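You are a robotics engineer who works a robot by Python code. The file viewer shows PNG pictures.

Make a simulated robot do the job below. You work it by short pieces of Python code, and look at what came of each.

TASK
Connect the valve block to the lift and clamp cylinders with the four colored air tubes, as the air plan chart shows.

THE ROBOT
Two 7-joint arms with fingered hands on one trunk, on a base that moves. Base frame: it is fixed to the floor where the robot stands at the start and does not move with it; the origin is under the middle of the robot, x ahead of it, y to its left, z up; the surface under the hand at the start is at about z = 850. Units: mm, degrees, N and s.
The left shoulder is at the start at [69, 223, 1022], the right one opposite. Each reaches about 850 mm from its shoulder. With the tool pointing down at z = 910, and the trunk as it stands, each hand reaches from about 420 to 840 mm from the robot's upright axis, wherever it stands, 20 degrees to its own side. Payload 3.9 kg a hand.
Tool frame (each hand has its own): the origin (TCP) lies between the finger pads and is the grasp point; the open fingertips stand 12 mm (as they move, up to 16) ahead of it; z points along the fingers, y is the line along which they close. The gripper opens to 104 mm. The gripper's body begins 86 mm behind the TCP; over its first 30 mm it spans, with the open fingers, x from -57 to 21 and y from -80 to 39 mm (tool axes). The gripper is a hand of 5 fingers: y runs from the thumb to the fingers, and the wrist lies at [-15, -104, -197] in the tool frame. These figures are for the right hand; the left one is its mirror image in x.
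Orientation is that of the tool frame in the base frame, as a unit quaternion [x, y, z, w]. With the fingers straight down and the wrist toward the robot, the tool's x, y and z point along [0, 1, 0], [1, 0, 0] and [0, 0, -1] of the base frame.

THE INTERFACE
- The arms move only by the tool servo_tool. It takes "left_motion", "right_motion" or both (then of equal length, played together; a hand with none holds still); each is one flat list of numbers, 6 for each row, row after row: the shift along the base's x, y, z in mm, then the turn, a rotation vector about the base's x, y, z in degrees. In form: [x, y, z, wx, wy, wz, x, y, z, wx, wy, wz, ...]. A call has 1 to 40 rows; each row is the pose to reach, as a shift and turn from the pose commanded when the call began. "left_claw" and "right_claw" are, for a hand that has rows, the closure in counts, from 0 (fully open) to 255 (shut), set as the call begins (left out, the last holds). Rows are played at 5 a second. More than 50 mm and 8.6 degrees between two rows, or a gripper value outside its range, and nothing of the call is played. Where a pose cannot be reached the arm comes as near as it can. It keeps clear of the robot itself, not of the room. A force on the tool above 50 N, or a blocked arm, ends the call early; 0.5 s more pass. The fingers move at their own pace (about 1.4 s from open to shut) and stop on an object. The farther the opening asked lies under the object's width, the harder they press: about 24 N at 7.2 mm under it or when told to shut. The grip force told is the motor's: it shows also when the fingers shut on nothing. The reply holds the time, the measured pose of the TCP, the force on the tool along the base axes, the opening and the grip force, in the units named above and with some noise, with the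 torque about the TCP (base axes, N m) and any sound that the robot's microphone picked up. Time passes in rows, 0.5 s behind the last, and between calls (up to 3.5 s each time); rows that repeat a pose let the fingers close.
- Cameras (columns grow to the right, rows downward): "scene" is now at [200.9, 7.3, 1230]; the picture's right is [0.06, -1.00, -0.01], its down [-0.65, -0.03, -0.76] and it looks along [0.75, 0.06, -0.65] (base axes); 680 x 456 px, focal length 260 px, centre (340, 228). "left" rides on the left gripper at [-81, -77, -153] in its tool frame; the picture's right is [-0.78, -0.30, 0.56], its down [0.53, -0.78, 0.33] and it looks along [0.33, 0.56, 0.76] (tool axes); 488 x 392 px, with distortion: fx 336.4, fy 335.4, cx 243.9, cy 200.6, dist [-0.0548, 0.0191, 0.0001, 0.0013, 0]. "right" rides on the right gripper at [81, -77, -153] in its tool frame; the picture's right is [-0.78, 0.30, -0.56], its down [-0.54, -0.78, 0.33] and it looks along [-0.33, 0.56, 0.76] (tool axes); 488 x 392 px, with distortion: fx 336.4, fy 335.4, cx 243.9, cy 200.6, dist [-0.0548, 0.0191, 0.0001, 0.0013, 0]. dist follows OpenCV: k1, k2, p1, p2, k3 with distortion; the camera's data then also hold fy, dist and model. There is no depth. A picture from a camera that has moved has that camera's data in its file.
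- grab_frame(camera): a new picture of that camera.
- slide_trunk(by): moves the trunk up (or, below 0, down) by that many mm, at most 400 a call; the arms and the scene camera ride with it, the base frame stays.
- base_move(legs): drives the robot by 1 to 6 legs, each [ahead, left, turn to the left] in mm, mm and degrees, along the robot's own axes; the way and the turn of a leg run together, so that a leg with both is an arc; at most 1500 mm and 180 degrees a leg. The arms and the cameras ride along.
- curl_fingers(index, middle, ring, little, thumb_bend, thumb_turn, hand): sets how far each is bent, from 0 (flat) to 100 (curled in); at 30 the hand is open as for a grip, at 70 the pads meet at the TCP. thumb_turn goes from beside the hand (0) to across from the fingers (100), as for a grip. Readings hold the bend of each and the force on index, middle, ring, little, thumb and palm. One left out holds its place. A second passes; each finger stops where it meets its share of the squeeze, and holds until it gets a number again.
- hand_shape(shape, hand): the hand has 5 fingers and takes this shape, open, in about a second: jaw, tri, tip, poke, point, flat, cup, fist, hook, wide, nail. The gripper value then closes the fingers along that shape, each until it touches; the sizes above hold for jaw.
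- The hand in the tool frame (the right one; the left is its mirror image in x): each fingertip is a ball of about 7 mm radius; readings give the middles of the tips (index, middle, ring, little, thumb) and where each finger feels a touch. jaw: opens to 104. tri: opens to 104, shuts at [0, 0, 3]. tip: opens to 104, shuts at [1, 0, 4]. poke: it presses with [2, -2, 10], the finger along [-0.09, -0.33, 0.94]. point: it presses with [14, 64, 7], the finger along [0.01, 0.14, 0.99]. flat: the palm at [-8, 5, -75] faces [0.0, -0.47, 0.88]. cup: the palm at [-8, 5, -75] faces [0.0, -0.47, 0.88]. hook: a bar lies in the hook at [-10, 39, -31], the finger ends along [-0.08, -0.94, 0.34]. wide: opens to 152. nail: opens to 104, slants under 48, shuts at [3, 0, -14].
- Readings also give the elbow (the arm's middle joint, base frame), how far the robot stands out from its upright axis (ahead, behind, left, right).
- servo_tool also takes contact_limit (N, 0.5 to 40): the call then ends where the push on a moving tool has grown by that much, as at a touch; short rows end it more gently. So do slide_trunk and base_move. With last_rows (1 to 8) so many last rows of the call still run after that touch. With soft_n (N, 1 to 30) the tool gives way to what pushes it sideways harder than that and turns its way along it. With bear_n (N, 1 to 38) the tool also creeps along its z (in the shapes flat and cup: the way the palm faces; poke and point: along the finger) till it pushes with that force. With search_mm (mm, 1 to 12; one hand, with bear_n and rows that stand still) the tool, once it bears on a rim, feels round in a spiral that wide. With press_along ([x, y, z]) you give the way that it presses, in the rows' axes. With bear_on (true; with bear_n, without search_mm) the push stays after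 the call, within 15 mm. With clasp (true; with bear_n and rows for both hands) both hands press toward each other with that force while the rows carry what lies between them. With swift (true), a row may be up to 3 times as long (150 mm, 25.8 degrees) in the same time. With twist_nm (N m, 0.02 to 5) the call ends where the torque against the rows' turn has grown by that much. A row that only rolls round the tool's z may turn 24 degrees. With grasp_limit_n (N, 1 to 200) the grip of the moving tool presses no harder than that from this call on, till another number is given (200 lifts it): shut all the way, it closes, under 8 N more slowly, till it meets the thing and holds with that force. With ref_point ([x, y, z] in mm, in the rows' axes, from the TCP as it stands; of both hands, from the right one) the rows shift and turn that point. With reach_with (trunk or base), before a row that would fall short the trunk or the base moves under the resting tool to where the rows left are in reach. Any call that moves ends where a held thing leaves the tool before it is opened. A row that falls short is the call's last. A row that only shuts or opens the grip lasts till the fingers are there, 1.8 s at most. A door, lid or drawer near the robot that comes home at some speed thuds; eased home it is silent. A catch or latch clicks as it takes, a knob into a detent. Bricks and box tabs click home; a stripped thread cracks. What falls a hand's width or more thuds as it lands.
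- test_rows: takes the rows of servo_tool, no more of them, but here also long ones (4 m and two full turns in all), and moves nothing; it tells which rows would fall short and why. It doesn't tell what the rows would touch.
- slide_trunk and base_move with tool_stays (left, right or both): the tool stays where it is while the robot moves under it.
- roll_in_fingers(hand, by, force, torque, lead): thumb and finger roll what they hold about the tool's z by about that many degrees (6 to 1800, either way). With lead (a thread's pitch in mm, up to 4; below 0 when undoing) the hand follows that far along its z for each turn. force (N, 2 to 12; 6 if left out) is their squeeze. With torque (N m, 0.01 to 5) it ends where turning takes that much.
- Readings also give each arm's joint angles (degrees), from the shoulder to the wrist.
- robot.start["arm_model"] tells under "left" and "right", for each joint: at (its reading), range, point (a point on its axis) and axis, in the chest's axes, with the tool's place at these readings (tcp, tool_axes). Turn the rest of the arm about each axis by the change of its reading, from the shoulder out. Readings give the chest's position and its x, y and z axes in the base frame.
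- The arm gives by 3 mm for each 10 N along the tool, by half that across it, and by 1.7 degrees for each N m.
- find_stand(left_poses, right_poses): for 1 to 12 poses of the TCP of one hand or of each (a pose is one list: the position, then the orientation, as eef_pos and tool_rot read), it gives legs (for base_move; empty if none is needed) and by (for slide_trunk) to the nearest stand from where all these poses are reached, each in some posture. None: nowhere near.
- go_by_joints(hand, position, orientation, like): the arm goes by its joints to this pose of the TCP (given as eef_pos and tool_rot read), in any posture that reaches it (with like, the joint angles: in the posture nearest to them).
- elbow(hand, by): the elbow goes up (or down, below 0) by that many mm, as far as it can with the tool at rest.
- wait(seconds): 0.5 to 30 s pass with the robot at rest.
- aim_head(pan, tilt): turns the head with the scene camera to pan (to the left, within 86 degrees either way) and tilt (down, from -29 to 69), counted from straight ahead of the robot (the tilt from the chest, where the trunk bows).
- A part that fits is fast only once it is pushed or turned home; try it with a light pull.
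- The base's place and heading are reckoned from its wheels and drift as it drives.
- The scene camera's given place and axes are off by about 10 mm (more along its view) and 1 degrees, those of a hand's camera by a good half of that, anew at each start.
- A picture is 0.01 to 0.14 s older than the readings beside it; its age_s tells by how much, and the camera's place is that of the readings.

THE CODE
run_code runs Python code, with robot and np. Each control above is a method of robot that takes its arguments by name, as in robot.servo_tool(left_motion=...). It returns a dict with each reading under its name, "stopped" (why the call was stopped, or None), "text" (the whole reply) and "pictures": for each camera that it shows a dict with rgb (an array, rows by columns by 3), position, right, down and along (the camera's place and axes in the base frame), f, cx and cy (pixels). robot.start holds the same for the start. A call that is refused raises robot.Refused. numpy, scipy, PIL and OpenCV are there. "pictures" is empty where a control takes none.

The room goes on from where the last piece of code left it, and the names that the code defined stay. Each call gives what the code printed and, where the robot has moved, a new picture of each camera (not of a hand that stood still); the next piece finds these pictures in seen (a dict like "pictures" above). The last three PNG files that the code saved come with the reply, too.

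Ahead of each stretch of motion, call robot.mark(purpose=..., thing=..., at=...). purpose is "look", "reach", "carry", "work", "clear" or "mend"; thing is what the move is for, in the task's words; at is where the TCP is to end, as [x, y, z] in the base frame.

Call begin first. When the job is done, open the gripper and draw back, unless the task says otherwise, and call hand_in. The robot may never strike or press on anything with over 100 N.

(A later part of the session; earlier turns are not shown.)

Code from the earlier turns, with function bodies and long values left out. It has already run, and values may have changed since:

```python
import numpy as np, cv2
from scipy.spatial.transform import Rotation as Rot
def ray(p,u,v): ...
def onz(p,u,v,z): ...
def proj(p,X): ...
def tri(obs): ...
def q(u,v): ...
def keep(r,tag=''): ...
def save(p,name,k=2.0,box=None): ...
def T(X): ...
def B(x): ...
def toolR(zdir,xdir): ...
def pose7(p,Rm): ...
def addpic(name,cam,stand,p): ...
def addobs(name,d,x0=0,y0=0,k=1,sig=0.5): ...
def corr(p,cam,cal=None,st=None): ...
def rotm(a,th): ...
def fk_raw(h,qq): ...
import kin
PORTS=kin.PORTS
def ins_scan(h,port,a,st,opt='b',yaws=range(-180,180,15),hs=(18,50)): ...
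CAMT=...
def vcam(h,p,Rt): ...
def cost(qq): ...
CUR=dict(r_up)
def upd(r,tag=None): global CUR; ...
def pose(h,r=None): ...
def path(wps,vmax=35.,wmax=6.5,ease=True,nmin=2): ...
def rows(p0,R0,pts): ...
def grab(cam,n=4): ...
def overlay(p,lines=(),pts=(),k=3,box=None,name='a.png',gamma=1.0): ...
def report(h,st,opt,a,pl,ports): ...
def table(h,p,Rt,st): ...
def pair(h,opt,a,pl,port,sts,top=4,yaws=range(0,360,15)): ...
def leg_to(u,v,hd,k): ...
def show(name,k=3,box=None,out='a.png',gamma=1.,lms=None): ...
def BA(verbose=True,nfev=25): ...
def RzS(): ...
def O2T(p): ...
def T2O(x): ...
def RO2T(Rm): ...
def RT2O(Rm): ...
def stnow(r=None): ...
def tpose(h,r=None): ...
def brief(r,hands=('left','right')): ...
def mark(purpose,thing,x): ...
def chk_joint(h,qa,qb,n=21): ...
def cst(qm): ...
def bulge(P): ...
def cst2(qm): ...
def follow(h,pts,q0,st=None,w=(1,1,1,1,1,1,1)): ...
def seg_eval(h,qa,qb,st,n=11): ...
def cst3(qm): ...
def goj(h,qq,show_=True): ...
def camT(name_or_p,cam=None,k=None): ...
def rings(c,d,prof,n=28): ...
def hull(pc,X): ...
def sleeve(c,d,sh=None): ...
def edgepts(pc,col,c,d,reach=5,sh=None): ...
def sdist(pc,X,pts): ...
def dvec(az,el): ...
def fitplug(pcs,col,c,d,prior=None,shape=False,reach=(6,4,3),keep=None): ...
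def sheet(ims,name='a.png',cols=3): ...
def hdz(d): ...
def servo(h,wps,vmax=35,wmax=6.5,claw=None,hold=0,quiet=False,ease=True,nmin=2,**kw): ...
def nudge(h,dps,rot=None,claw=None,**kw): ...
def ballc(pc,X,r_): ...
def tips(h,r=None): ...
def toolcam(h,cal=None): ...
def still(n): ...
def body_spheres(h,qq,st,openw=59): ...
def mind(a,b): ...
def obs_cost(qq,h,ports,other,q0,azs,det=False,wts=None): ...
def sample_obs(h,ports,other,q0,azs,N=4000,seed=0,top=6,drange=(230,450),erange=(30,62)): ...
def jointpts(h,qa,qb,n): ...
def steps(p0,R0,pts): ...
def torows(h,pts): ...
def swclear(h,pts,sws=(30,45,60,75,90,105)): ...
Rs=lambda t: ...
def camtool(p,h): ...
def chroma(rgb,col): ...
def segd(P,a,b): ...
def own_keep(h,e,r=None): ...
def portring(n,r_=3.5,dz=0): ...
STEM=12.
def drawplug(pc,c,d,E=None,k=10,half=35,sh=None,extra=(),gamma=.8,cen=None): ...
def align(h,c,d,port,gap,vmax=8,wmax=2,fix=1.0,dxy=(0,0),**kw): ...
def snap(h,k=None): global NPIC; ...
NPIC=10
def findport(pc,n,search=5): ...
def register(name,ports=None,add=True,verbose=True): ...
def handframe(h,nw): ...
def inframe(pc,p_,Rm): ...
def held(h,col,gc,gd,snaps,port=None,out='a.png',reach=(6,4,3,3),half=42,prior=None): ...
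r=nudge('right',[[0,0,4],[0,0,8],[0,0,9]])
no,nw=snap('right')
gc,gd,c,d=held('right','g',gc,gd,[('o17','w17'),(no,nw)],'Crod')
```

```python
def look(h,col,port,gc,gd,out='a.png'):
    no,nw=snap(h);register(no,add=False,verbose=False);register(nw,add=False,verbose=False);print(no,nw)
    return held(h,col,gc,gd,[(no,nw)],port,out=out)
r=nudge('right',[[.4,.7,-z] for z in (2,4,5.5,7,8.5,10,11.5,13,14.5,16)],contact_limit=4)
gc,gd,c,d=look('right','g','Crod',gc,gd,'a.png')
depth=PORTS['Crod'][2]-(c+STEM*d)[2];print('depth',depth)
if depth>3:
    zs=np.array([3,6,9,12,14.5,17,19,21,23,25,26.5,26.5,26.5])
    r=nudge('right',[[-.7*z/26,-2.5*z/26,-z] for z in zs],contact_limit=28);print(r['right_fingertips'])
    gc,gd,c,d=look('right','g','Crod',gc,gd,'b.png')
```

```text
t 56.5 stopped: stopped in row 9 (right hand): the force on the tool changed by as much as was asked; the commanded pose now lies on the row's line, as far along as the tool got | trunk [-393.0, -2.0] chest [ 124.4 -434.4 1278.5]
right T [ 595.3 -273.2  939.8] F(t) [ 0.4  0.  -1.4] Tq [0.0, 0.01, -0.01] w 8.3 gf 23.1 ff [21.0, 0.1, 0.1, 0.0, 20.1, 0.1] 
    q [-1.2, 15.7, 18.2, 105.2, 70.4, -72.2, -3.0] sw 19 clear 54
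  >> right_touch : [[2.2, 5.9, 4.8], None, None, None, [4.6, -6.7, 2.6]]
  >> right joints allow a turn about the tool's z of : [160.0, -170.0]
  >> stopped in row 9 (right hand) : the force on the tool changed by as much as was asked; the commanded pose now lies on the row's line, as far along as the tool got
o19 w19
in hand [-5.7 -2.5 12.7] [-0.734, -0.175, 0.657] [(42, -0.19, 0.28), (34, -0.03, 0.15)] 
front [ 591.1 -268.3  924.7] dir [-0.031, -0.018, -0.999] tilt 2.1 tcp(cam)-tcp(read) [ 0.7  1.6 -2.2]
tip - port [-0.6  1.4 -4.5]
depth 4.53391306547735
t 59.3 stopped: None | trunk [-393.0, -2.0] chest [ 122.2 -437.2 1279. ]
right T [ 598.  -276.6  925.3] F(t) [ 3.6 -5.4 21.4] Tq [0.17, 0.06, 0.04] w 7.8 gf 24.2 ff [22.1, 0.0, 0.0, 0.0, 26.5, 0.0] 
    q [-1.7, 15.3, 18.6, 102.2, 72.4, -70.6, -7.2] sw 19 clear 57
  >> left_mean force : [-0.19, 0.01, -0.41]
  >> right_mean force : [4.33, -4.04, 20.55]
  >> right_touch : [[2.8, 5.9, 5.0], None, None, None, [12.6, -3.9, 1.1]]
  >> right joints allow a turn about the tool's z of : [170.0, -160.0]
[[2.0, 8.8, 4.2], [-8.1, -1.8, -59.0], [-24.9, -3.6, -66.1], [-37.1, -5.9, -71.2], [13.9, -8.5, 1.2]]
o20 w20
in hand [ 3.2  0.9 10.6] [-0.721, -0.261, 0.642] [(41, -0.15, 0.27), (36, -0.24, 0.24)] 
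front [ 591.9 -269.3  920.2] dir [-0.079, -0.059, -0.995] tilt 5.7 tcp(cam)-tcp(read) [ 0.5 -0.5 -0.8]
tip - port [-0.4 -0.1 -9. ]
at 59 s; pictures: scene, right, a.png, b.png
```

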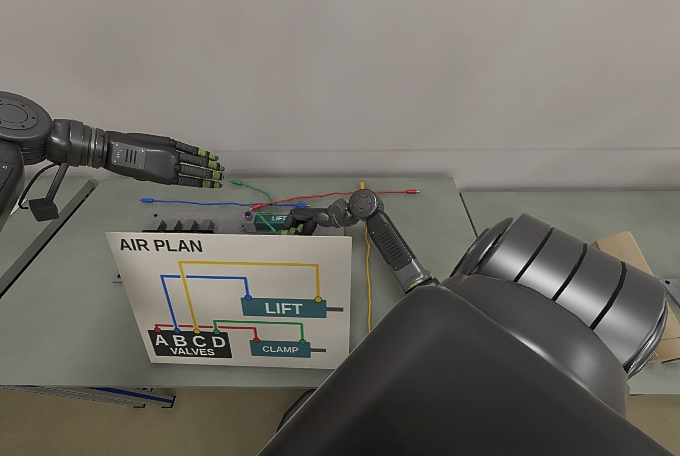

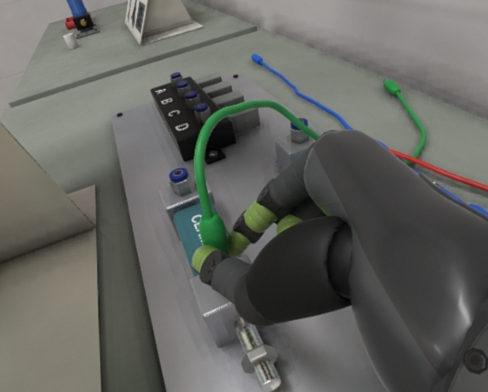

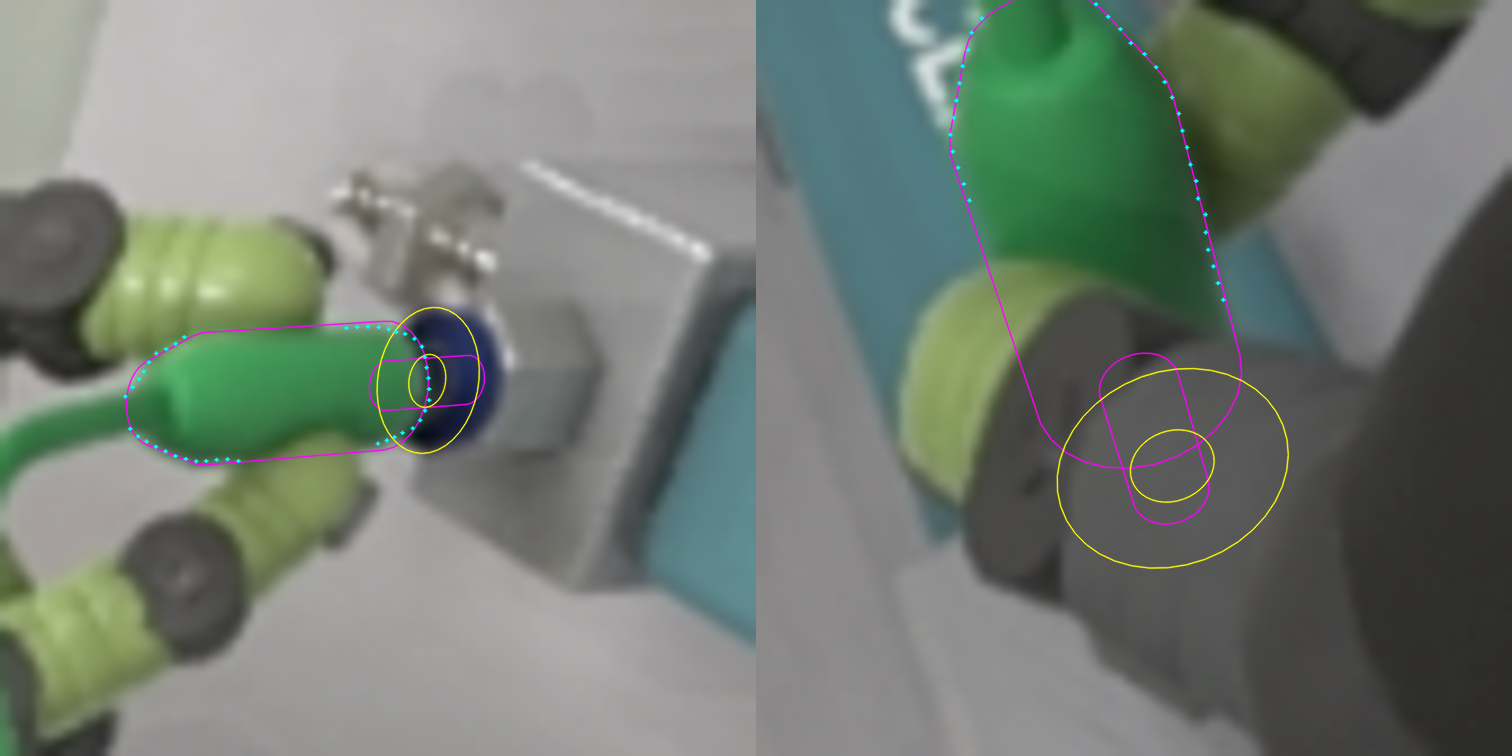

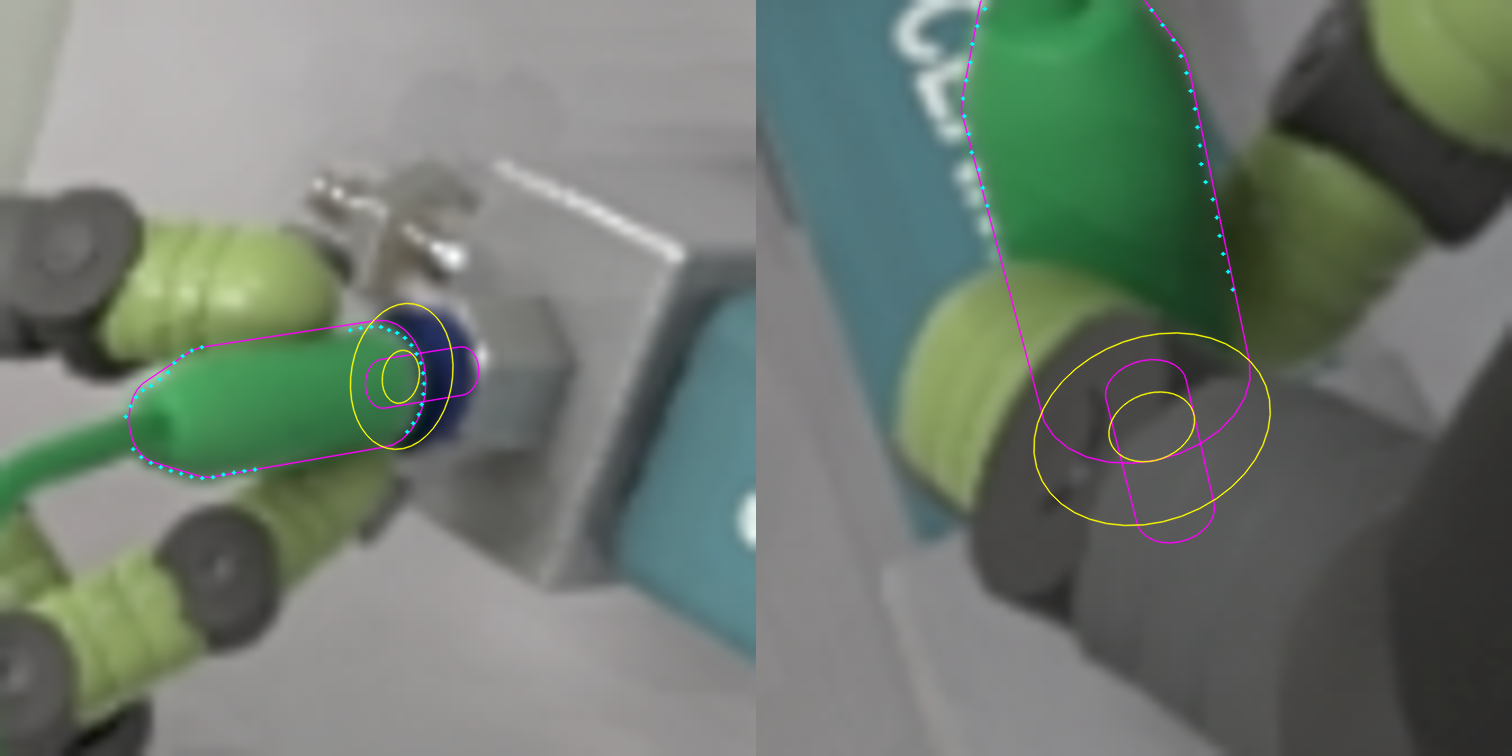

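```python
r=nudge('right',[[.4,.3,5],[.8,.5,9.5],[1,.6,12.5],[1,.6,12.5]]);print(r['right_fingertips'])
gc,gd,c,d=look('right','g','Crod',gc,gd,'a.png')
```

```text
t 60.2 stopped: None | trunk [-393.0, -2.0] chest [ 124.2 -436.  1279.2]
right T [ 599.1 -276.6  927.4] F(t) [ 2.  -5.4  0.8] Tq [0.07, -0.07, -0.02] w 6.7 gf 24.7 ff [23.1, 0.1, 0.0, 0.0, 24.6, 0.0] 
    q [-1.7, 15.6, 18.2, 103.4, 71.3, -71.2, -5.4] sw 19 clear 57
  >> right_touch : [[2.6, 6.4, 5.0], None, None, None, [11.4, -4.7, 1.3]]
  >> right joints allow a turn about the tool's z of : [170.0, -160.0]
[[2.0, 8.8, 4.2], [-8.1, -1.8, -59.0], [-24.9, -3.6, -66.1], [-37.1, -5.9, -71.2], [12.6, -9.9, 0.9]]
o21 w21
in hand [ 1.5 -0.  11.7] [-0.732, -0.23, 0.641] [(39, -0.19, 0.22), (36, -0.2, 0.2)] 
front [ 591.8 -269.3  920.5] dir [-0.055, -0.061, -0.997] tilt 4.7 tcp(cam)-tcp(read) [-0.5  0.1 -0.4]
tip - port [-0.2 -0.1 -8.8]
at 60 s; pictures: scene, a.png
```

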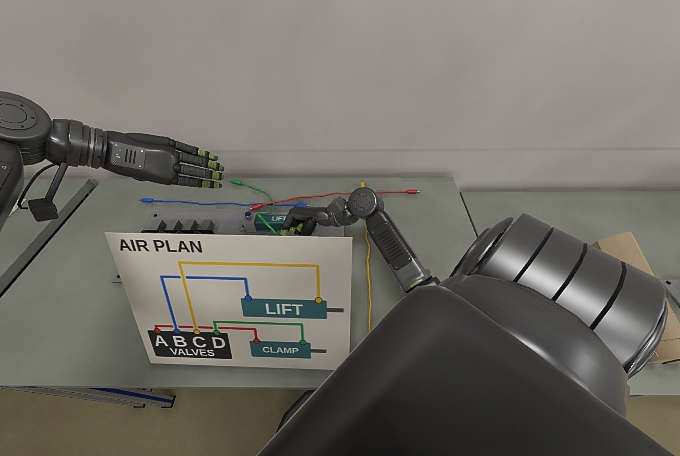

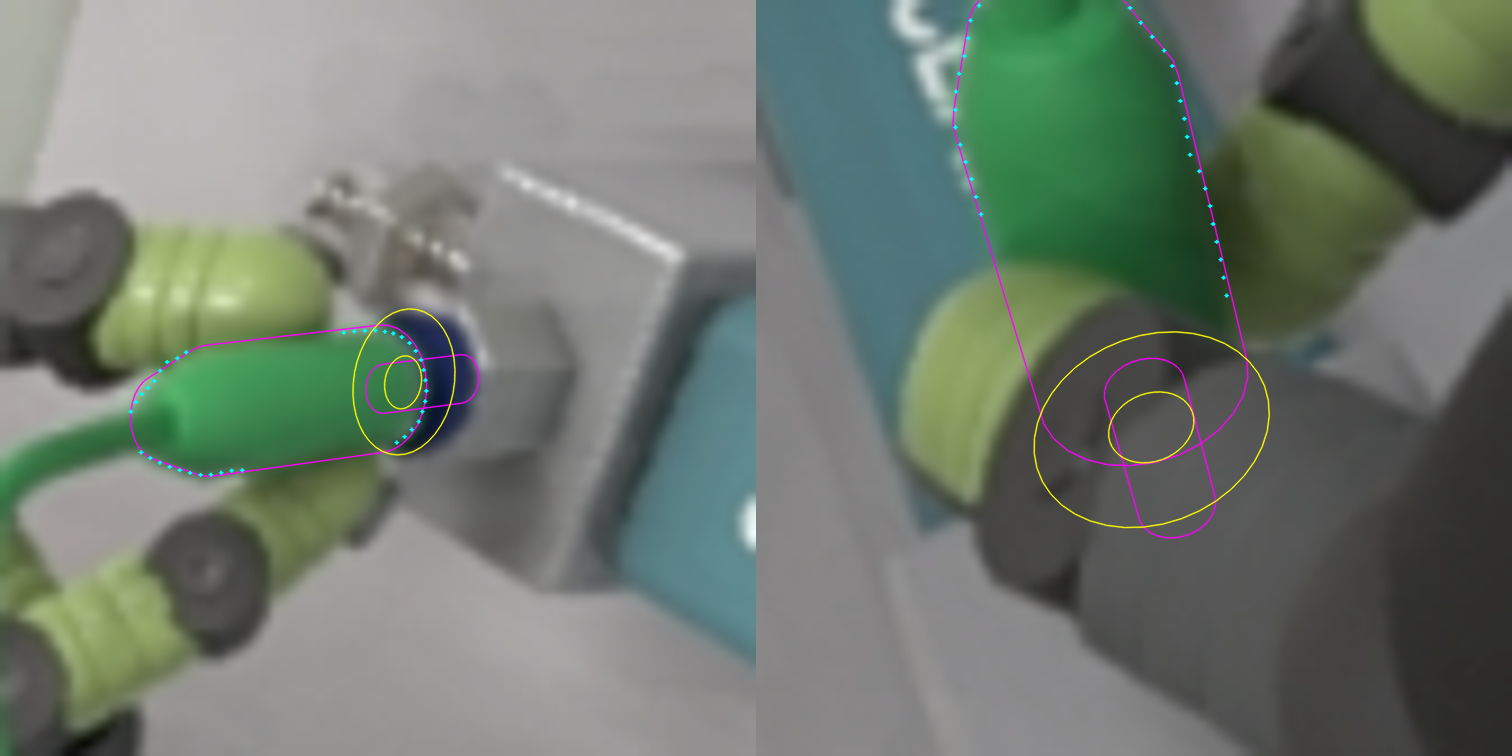

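```python
r=nudge('right',still(3),claw=200);print(r['right_fingertips'])
gc,gd,c,d=look('right','g','Crod',gc,gd,'a.png')
```

```text
t 63.6 stopped: None | trunk [-393.0, -2.0] chest [ 123.6 -435.1 1278.5]
right T [ 599.3 -277.5  932.3] F(t) [ 0.9 -0.2  0. ] Tq [-0.01, 0.05, -0.01] w 23.5 gf 0.1 ff [0.0, 0.0, 0.0, 0.0, 0.0, 0.1] 
    q [-1.6, 16.0, 18.4, 103.7, 71.5, -71.5, -4.8] sw 19 clear 58
  >> left_mean force : [-0.13, -0.15, 0.04]
  >> right_mean force : [0.02, -0.45, -0.11]
  >> right joints allow a turn about the tool's z of : [170.0, -160.0]
[[0.0, 18.9, 4.3], [-8.7, -3.8, -46.9], [-25.0, -7.3, -56.6], [-36.2, -8.2, -62.0], [1.1, -18.4, 3.7]]
o22 w22
in hand [-0.8 -1.1 15.3] [-0.733, -0.21, 0.647] [(68, -0.18, 0.22), (52, -0.25, 0.25)] 
front [ 591.5 -270.1  920.5] dir [-0.046, -0.042, -0.998] tilt 3.6 tcp(cam)-tcp(read) [ 0.2 -0.1 -1.1]
tip - port [-0.4 -0.7 -8.8]
at 64 s; pictures: scene, right, left, a.png
```

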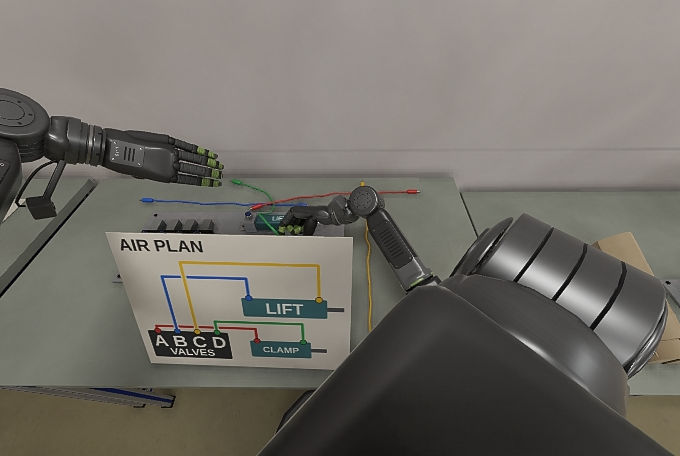

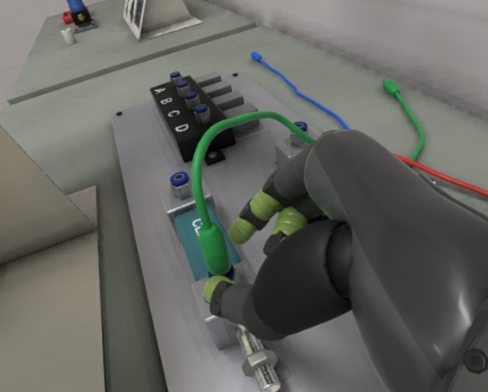

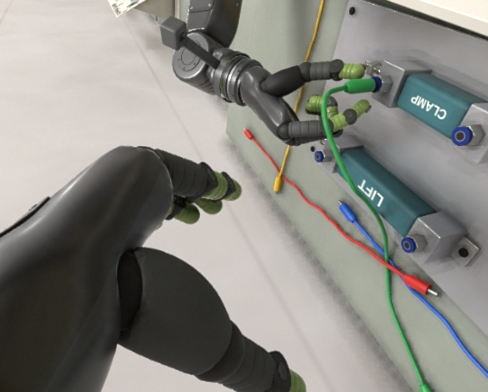

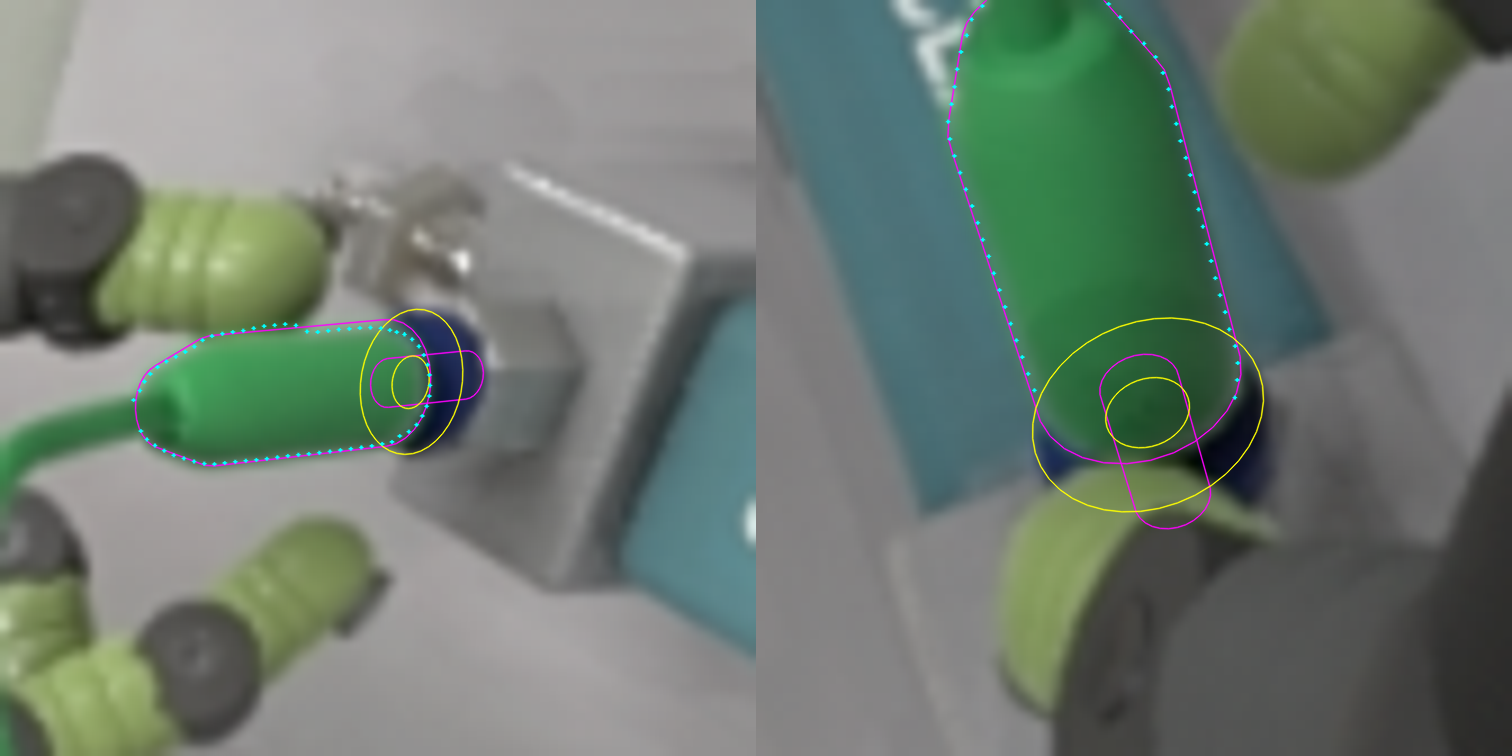

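```python
def regrip_pose(h,c,d,a,yaw,up=19,deep=.5):
    Rg=kin.insR(h,kin.plugdir(h,'b',a),yaw);hd=dvec(yaw,0);return c-up*d+deep*hd-Rg@np.array([-.7*kin.SG[h],-1.3,3.7]),Rg
p_h,R_h=handframe('right',f'w{NPIC}')
for a,yaw in ((60,140),(60,160),(65,160),(65,170)):
    pg,Rg=regrip_pose('right',c,d,a,yaw);f=follow('right',path([(p_h,R_h),(pg,Rg)],8,5),CUR['right_joint angles']);print(a,yaw,pg,f[-1],np.degrees(Rot.from_matrix(Rg@R_h.T).magnitude()),'cam',pg+Rg@CAMT['right'][0])
print(np.degrees(np.arctan2(R_h[1,2],R_h[0,2])))
```

```text
60 140 [ 594.7 -269.6  942.3] [  4.1  20.3   8.  113.9  48.2 -80.3  11.9  21.9  26.7  31.   42.1] 20.841691279838685 cam [ 550.  -332.6 1115.3]
60 160 [ 594.6 -268.7  942.3] [ 11.8  26.    3.8 102.7  63.8 -85.4  -4.9  26.9  52.4  55.2  42.8] 28.33544093723446 cam [ 574.2 -343.3 1115.3]
65 160 [ 594.4 -268.7  942.5] [ 11.5  26.2   2.5 105.9  59.3 -85.2  -4.3  27.4  46.1  40.8  44.1] 31.62609961448635 cam [ 559.8 -338.  1115.4]
65 170 [ 594.2 -268.3  942.5] [ 15.7  27.3   0.2 100.3  65.2 -88.8 -13.1  28.4  53.4  53.2  44. ] 38.35134843815504 cam [ 572.2 -342.6 1115.4]
131.8797268686983
at 64 s; pictures: none, as the robot has not moved
```

```python
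def relmove(h,pa,Ra,wps,vmax=8,wmax=5,hold=1,**kw):
    pts=path([(pa,Ra)]+list(wps),vmax,wmax);pts+=[pts[-1]]*hold
    return nudge(h,[p-pa for p,Rm in pts],[np.degrees(Rot.from_matrix(Rm@Ra.T).as_rotvec()) for p,Rm in pts],**kw)
pg,Rg=regrip_pose('right',c,d,62,160)
mark('mend','green air tube',pg)
r=relmove('right',p_h,R_h,[(pg,Rg)])
gc,gd,c,d=look('right','g','Crod',Rg.T@(c-pg),Rg.T@d,'a.png')
```

```text
t 66.3 stopped: None | trunk [-393.0, -2.0] chest [ 124.  -435.  1278.5]
right T [ 591.3 -266.5  937.7] F(t) [-0.1 -0.2 -0.2] Tq [-0.01, -0.03, 0.0] w 23.6 gf 0.1 ff [0.0, 0.0, 0.0, 0.1, 0.0, 0.0] 
    q [10.9, 26.3, 2.6, 104.5, 62.1, -84.2, -4.6] sw 28 clear 49
  >> right joints allow a turn about the tool's z of : [70.0, -170.0]
o23 w23
in hand [-8.1 -3.3 13.1] [-0.444, -0.023, 0.896] [(65, -0.2, 0.31), (41, -0.26, 0.26)] 
front [ 591.2 -269.4  920.8] dir [-0.033, -0.01, -0.999] tilt 2.0 tcp(cam)-tcp(read) [ 0.1  0.5 -1.6]
tip - port [-0.5  0.4 -8.5]
at 66 s; pictures: scene, right, a.png
```

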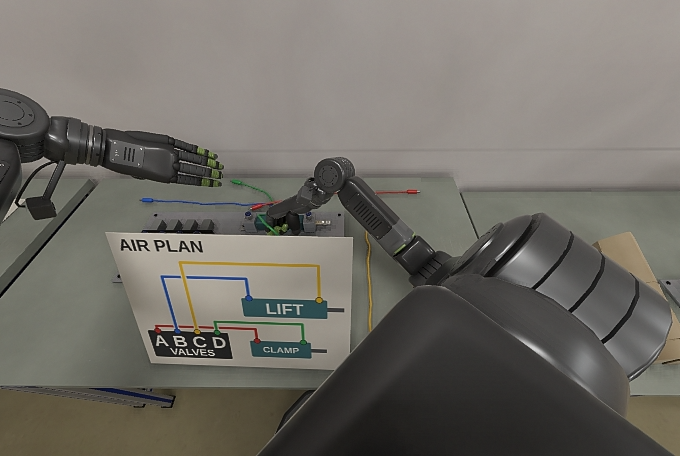

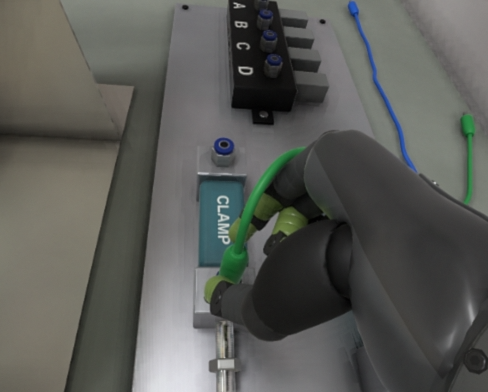

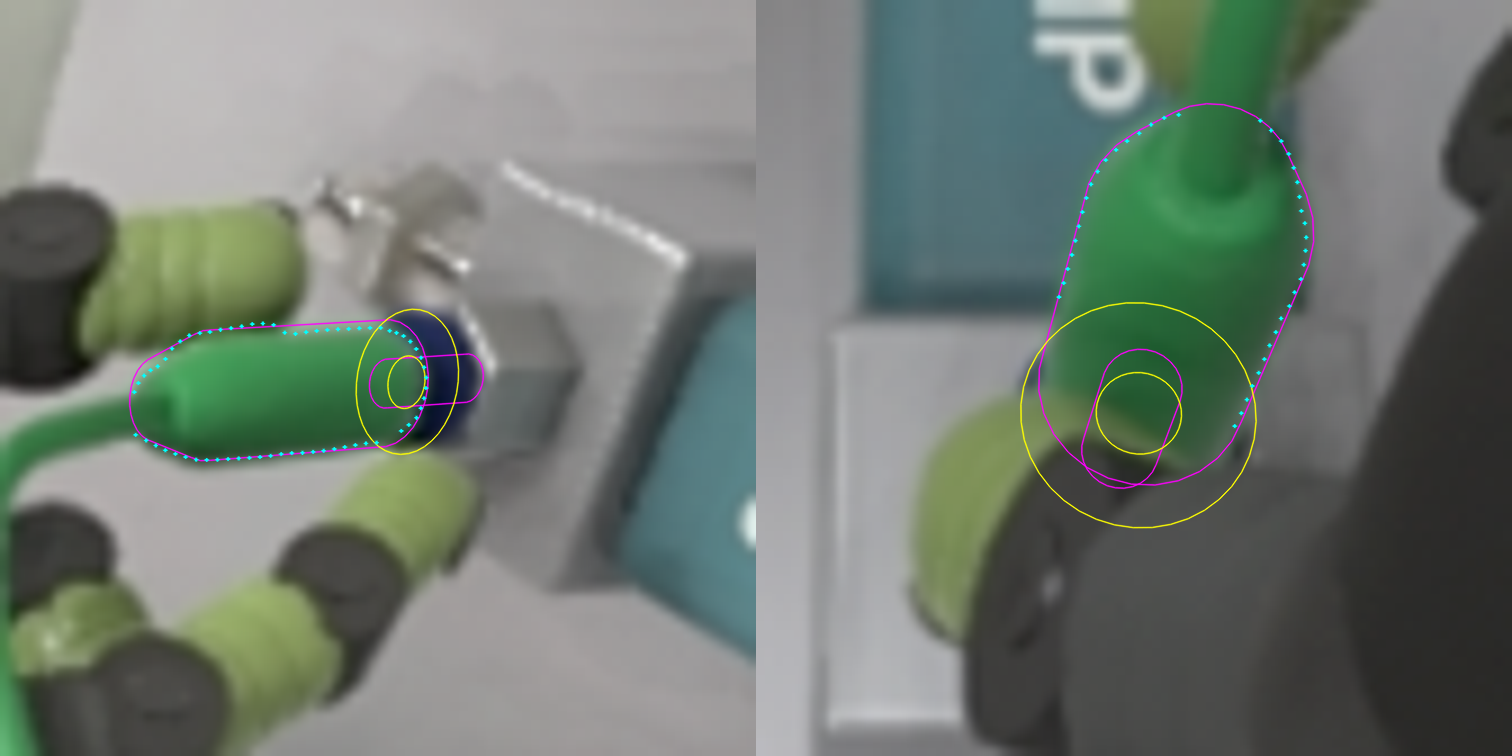

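```python
p_h,R_h=handframe('right',f'w{NPIC}');pg,Rg=regrip_pose('right',c,d,62,160);print(pg-p_h)
r=relmove('right',p_h,R_h,[(pg,Rg)],vmax=4)
gc,gd,c,d=look('right','g','Crod',Rg.T@(c-pg),Rg.T@d,'a.png')
err=gc-np.array([-8.7,-1.3,20.2]);print('err',err)
if np.linalg.norm(err)<3:
    r=nudge('right',still(4),claw=255);print(r['right_fingertips'])
    gc,gd,c,d=look('right','g','Crod',gc,gd,'b.png')
```

```text
[ 2.6 -2.6  6.6]
t 67.2 stopped: None | trunk [-393.0, -2.0] chest [ 124.1 -435.  1278.5]
right T [ 593.5 -267.5  946.8] F(t) [-1.  -0.8 -1. ] Tq [0.0, 0.03, 0.01] w 23.6 gf 0.0 ff [0.0, 0.1, 0.0, 0.0, 0.0, 0.1] 
    q [11.5, 26.8, 3.0, 104.7, 62.7, -85.0, -4.1] sw 28 clear 52
  >> right joints allow a turn about the tool's z of : [70.0, -170.0]
o24 w24
in hand [-8.3 -2.9 20.8] [-0.465, -0.043, 0.884] [(68, -0.3, 0.34), (37, -0.22, 0.23)] 
front [ 591.7 -270.1  920.8] dir [-0.016, -0.038, -0.999] tilt 2.4 tcp(cam)-tcp(read) [ 1.4 -0.6 -3.7]
tip - port [ 0.2 -0.6 -8.5]
err [ 0.4 -1.6  0.6]
t 69.2 stopped: None | trunk [-393.0, -2.0] chest [ 124.1 -435.4 1278.5]
right T [ 593.1 -267.5  946.9] F(t) [ 0.6 -1.8  0. ] Tq [-0.05, -0.02, 0.0] w 6.2 gf 24.1 ff [22.1, 0.0, 0.0, 0.0, 23.5, 0.1] 
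    q [11.5, 26.8, 2.9, 104.8, 62.7, -85.1, -4.0] sw 28 clear 52
  >> left_mean force : [0.05, 0.03, -0.11]
  >> right_mean force : [0.12, -1.03, 0.02]
  >> right_touch : [[0.8, 5.5, 4.9], None, None, None, [0.4, -9.4, 2.9]]
  >> right joints allow a turn about the tool's z of : [70.0, -170.0]
[[0.6, 8.9, 4.2], [-8.8, -2.9, -55.7], [-25.1, -6.9, -64.4], [-36.6, -7.5, -68.7], [0.2, -13.4, 3.0]]
o25 w25
in hand [-8.8 -2.2 20.2] [-0.493, -0.037, 0.869] [(52, -0.09, 0.2), (27, -0.29, 0.32)] 
front [ 592.1 -269.7  921.2] dir [0.015, -0.044, -0.999] tilt 2.6 tcp(cam)-tcp(read) [ 1.3 -0.7 -3.7]
tip - port [ 1.  -0.3 -8.1]
at 69 s; pictures: scene, right, a.png, b.png
```

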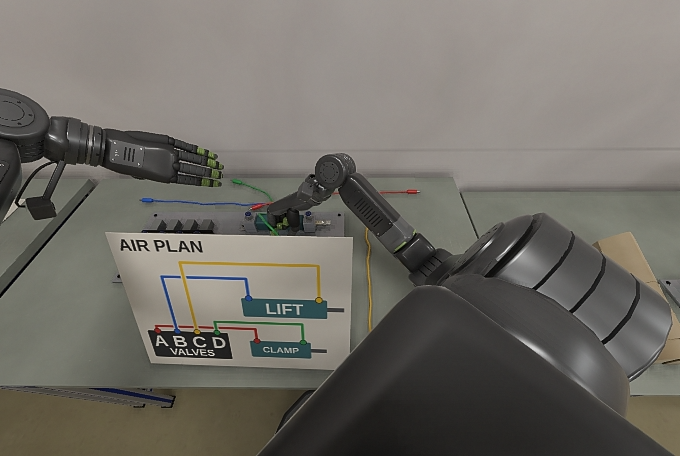

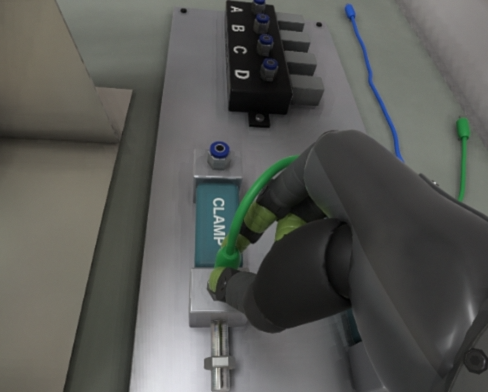

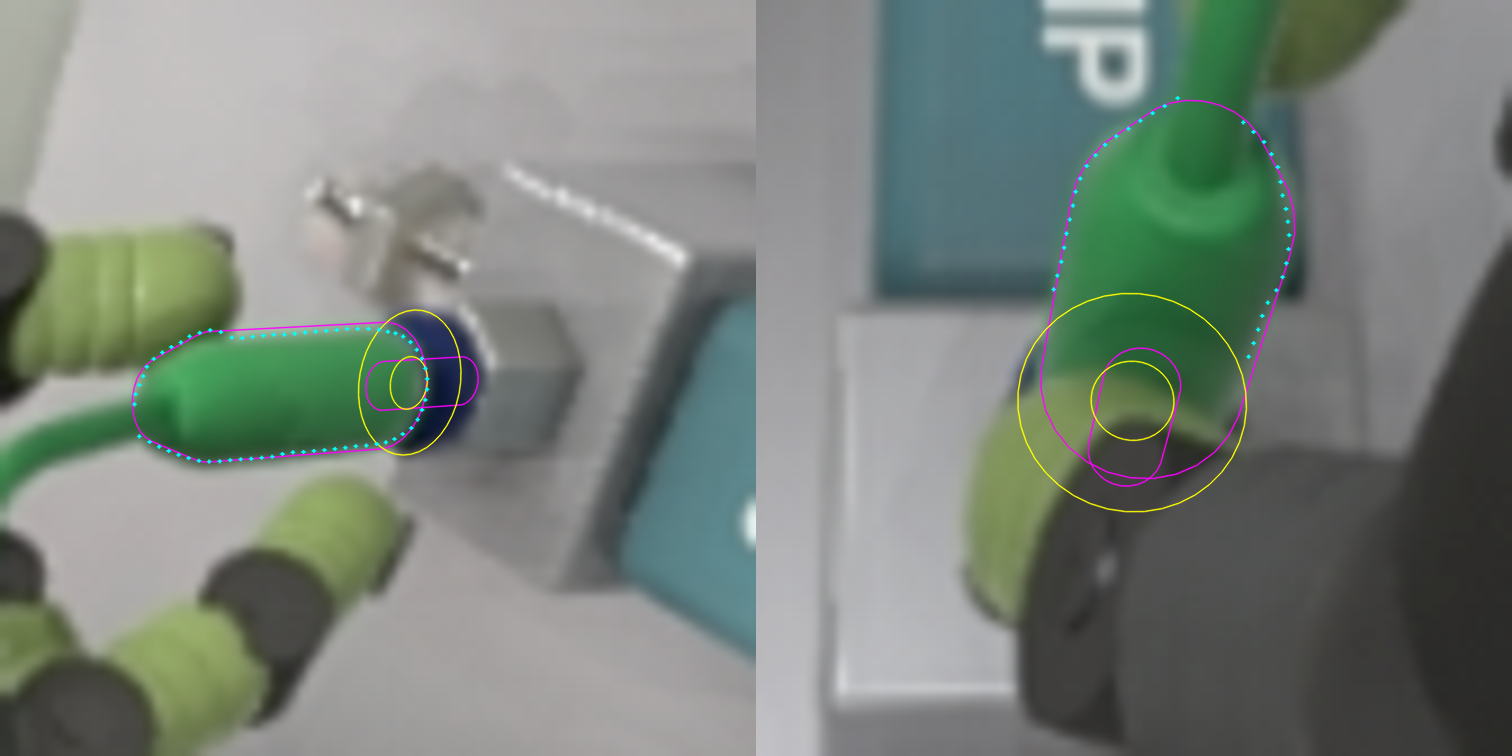

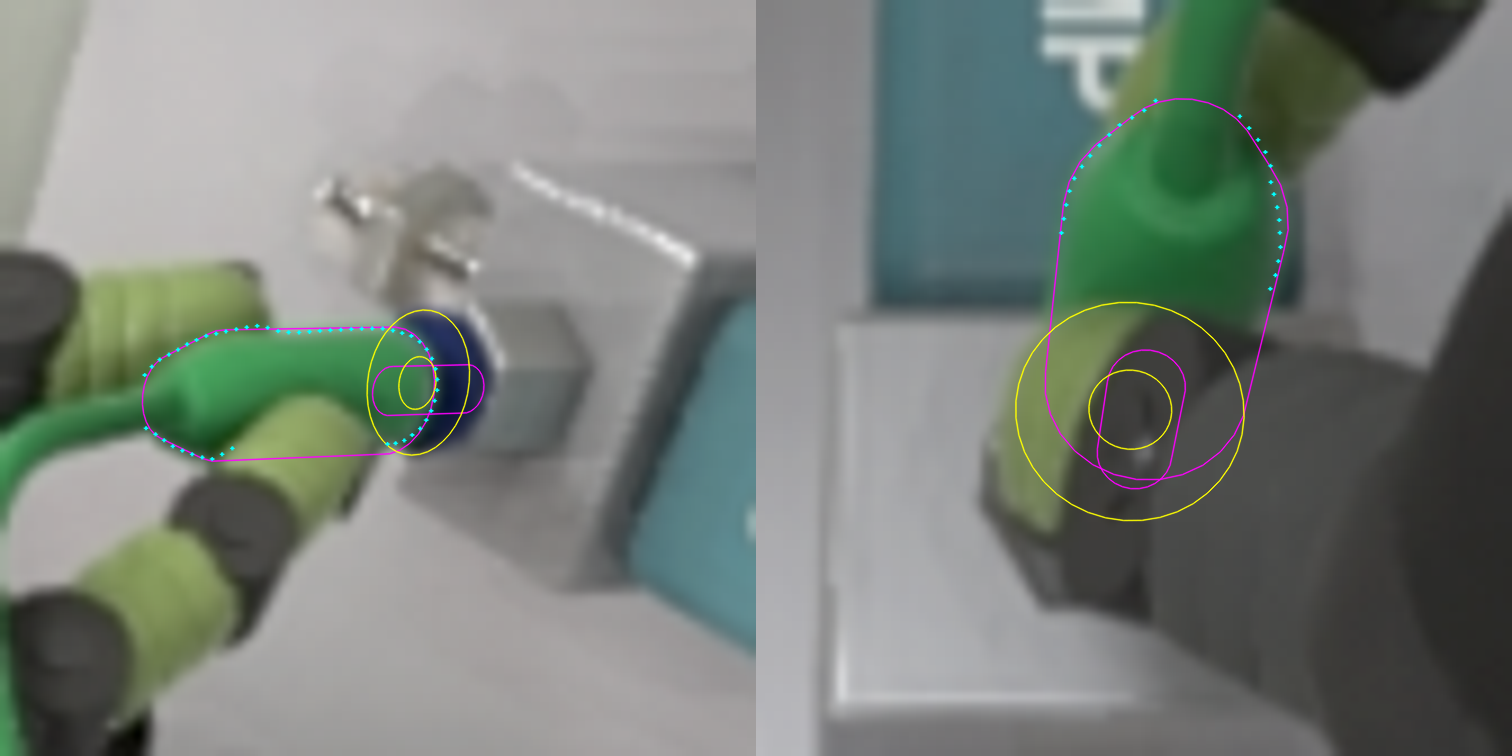

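```python
def FT(r,h):
    f=r.get(h+'_mean force',r[h+'_ft_force']);return RO2T(np.eye(3))@np.array(f)
mark('work','green air tube',tpose('right')[0]-[0,0,6])
r=nudge('right',[[-.4*z/14,-1.6*z/14,-z] for z in (3,6,9,11.5,14,14,14)],contact_limit=24);print(r['right_fingertips'])
F=FT(r,'right')
if 'heard' not in r:
    lat=np.clip(F[:2]*.5,-3,3)+[-.3,-1]
    r=nudge('right',[[lat[0]*min(1,z/6),lat[1]*min(1,z/6),-z] for z in (2,4,6,8,10,10,10)],contact_limit=14);print(r['right_fingertips'])
gc,gd,c,d=look('right','g','Crod',gc,gd,'b.png')
```

```text
t 70.8 stopped: None | trunk [-393.0, -2.0] chest [ 121.9 -436.  1280. ]
right T [ 595.5 -270.5  939.5] F(t) [-1.6 -3.6 15.6] Tq [-0.06, 0.04, 0.05] w 6.3 gf 24.6 ff [23.2, 0.0, 0.0, 0.1, 27.3, 0.0] 
    q [11.2, 26.8, 2.8, 103.6, 62.8, -83.9, -5.3] sw 28 clear 52
  >> left_mean force : [0.01, 0.05, 0.01]
  >> right_mean force : [0.24, -3.25, 16.19]
  >> right_touch : [[1.7, 4.4, 3.2], None, None, None, [1.2, -9.1, 3.3]]
  >> right joints allow a turn about the tool's z of : [120.0, -160.0]
  >> heard : snap
[[2.5, 8.7, 4.2], [-8.1, -2.3, -58.4], [-25.4, -5.0, -65.5], [-37.1, -6.0, -70.7], [1.1, -14.3, 2.9]]
o26 w26
in hand [-7.9 -2.9 20.2] [-0.497, -0.064, 0.865] [(51, -0.07, 0.17), (27, -0.23, 0.36)] 
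front [ 592.4 -270.9  916.3] dir [0.01, -0.067, -0.998] tilt 3.9 tcp(cam)-tcp(read) [ 0.2  1.3 -1.6]
tip - port [  1.2  -1.8 -12.9]
at 71 s; pictures: scene, right, b.png
```

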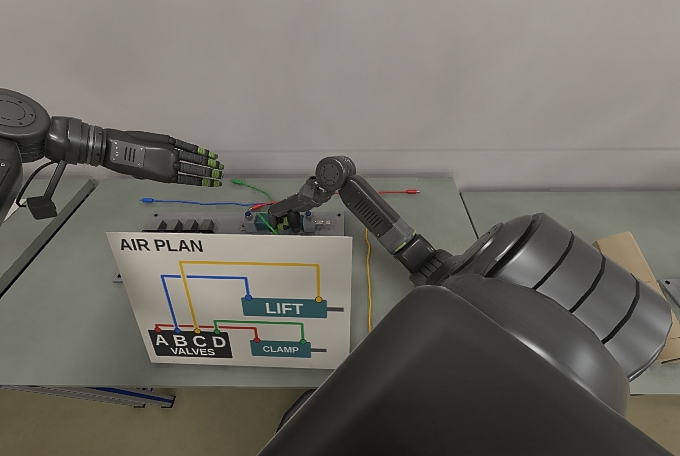

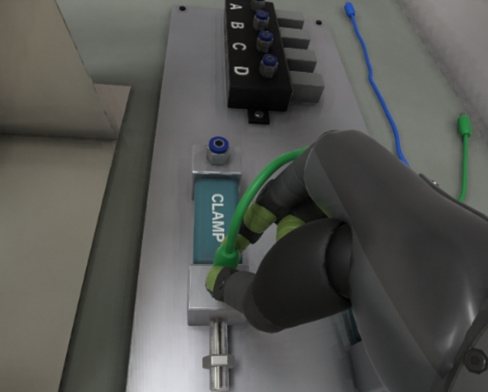

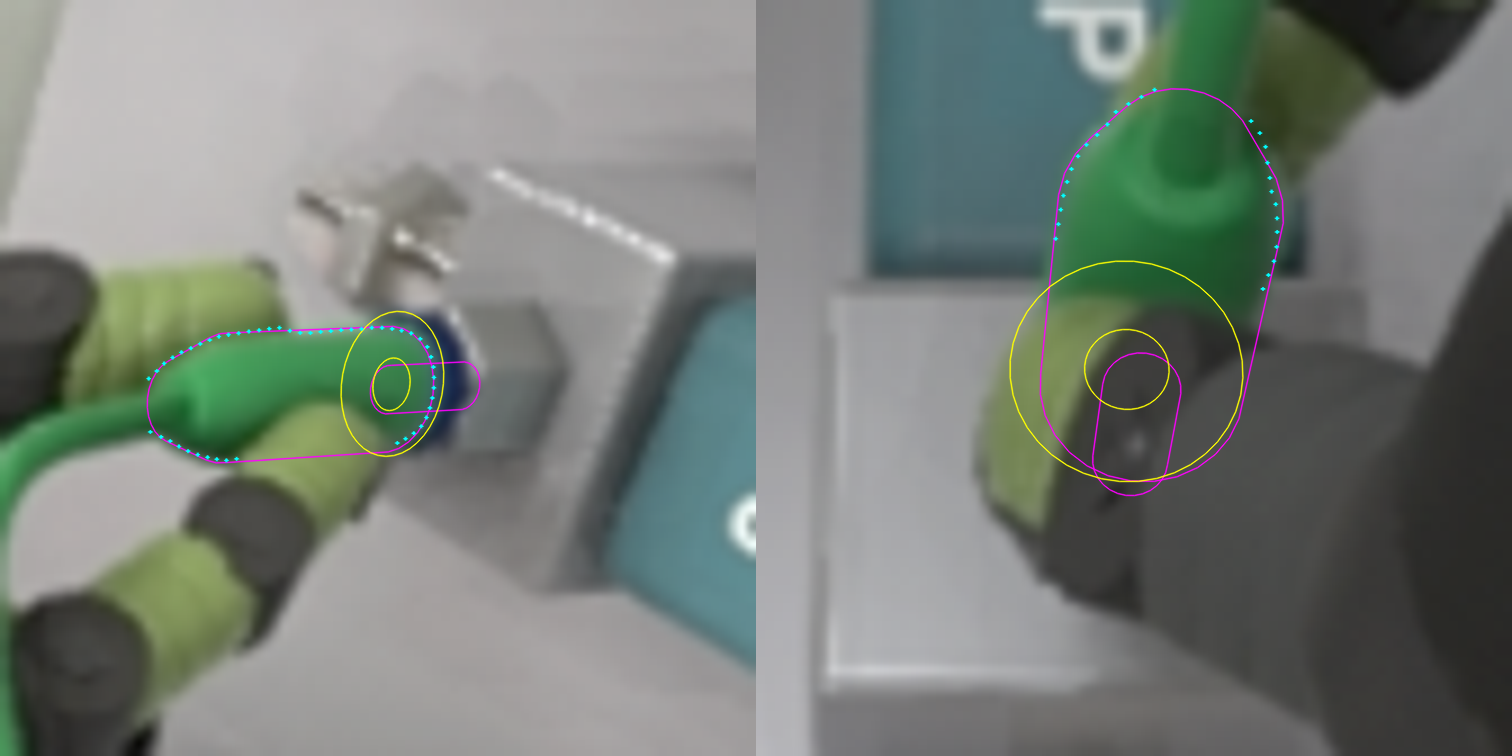

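```python
r=nudge('right',[[.1,.2,4],[.2,.3,7.5],[.3,.4,9.3],[.3,.4,9.3],[.3,.4,9.3],[.3,.4,9.3]])
F=FT(r,'right');dz=(F[2]+4)*.6;print('pull by',dz)
zs=list(np.arange(1,dz,1.0))+[dz]*4
r=nudge('right',[[0,0,z] for z in zs],contact_limit=max(1,F[2]+6));print(r['right_fingertips'])
gc,gd,c,d=look('right','g','Crod',gc,gd,'b.png')
```

```text
t 72.1 stopped: None | trunk [-393.0, -2.0] chest [ 124.5 -435.7 1279.9]
right T [ 594.7 -269.5  939.3] F(t) [-2.2 -2.1  3.4] Tq [0.01, -0.03, -0.07] w 6.4 gf 23.9 ff [22.7, 0.0, 0.1, 0.0, 25.1, 0.0] 
    q [11.3, 26.9, 2.7, 104.1, 62.6, -84.5, -4.5] sw 28 clear 53
  >> left_mean force : [0.19, 0.12, -0.09]
  >> right_mean force : [-0.82, -2.53, 2.7]
  >> right_touch : [[0.3, 5.7, 3.5], None, None, None, [0.0, -9.1, 3.6]]
  >> right joints allow a turn about the tool's z of : [120.0, -160.0]
pull by 4.02
t 73.9 stopped: None | trunk [-393.0, -2.0] chest [ 124.4 -435.2 1280.3]
right T [ 593.  -269.7  941. ] F(t) [-1.5 -0.4  0.1] Tq [-0.02, -0.01, -0.05] w 3.6 gf 23.7 ff [22.0, 0.1, 0.1, 0.1, 22.7, 0.0] 
    q [11.1, 27.0, 2.7, 104.7, 62.6, -84.7, -4.1] sw 28 clear 53
  >> left_mean force : [0.24, -0.32, 0.08]
  >> right_mean force : [-0.84, -0.55, -0.18]
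  >> right_touch : [[1.0, 5.1, 3.9], None, None, None, [-1.0, -8.8, 2.6]]
  >> right joints allow a turn about the tool's z of : [70.0, -170.0]
[[2.4, 9.9, 4.0], [-8.1, -2.3, -58.4], [-25.4, -5.0, -65.5], [-37.1, -6.0, -70.7], [-1.0, -13.3, 2.7]]
o27 w27
in hand [-10.4  -1.6  21.2] [-0.512, -0.022, 0.859] [(52, -0.13, 0.21), (26, -0.17, 0.31)] 
front [ 592.6 -270.8  916.6] dir [0.041, -0.044, -0.998] tilt 3.5 tcp(cam)-tcp(read) [ 0.9  0.3 -0.8]
tip - port [  1.8  -1.4 -12.6]
at 74 s; pictures: scene, b.png
```

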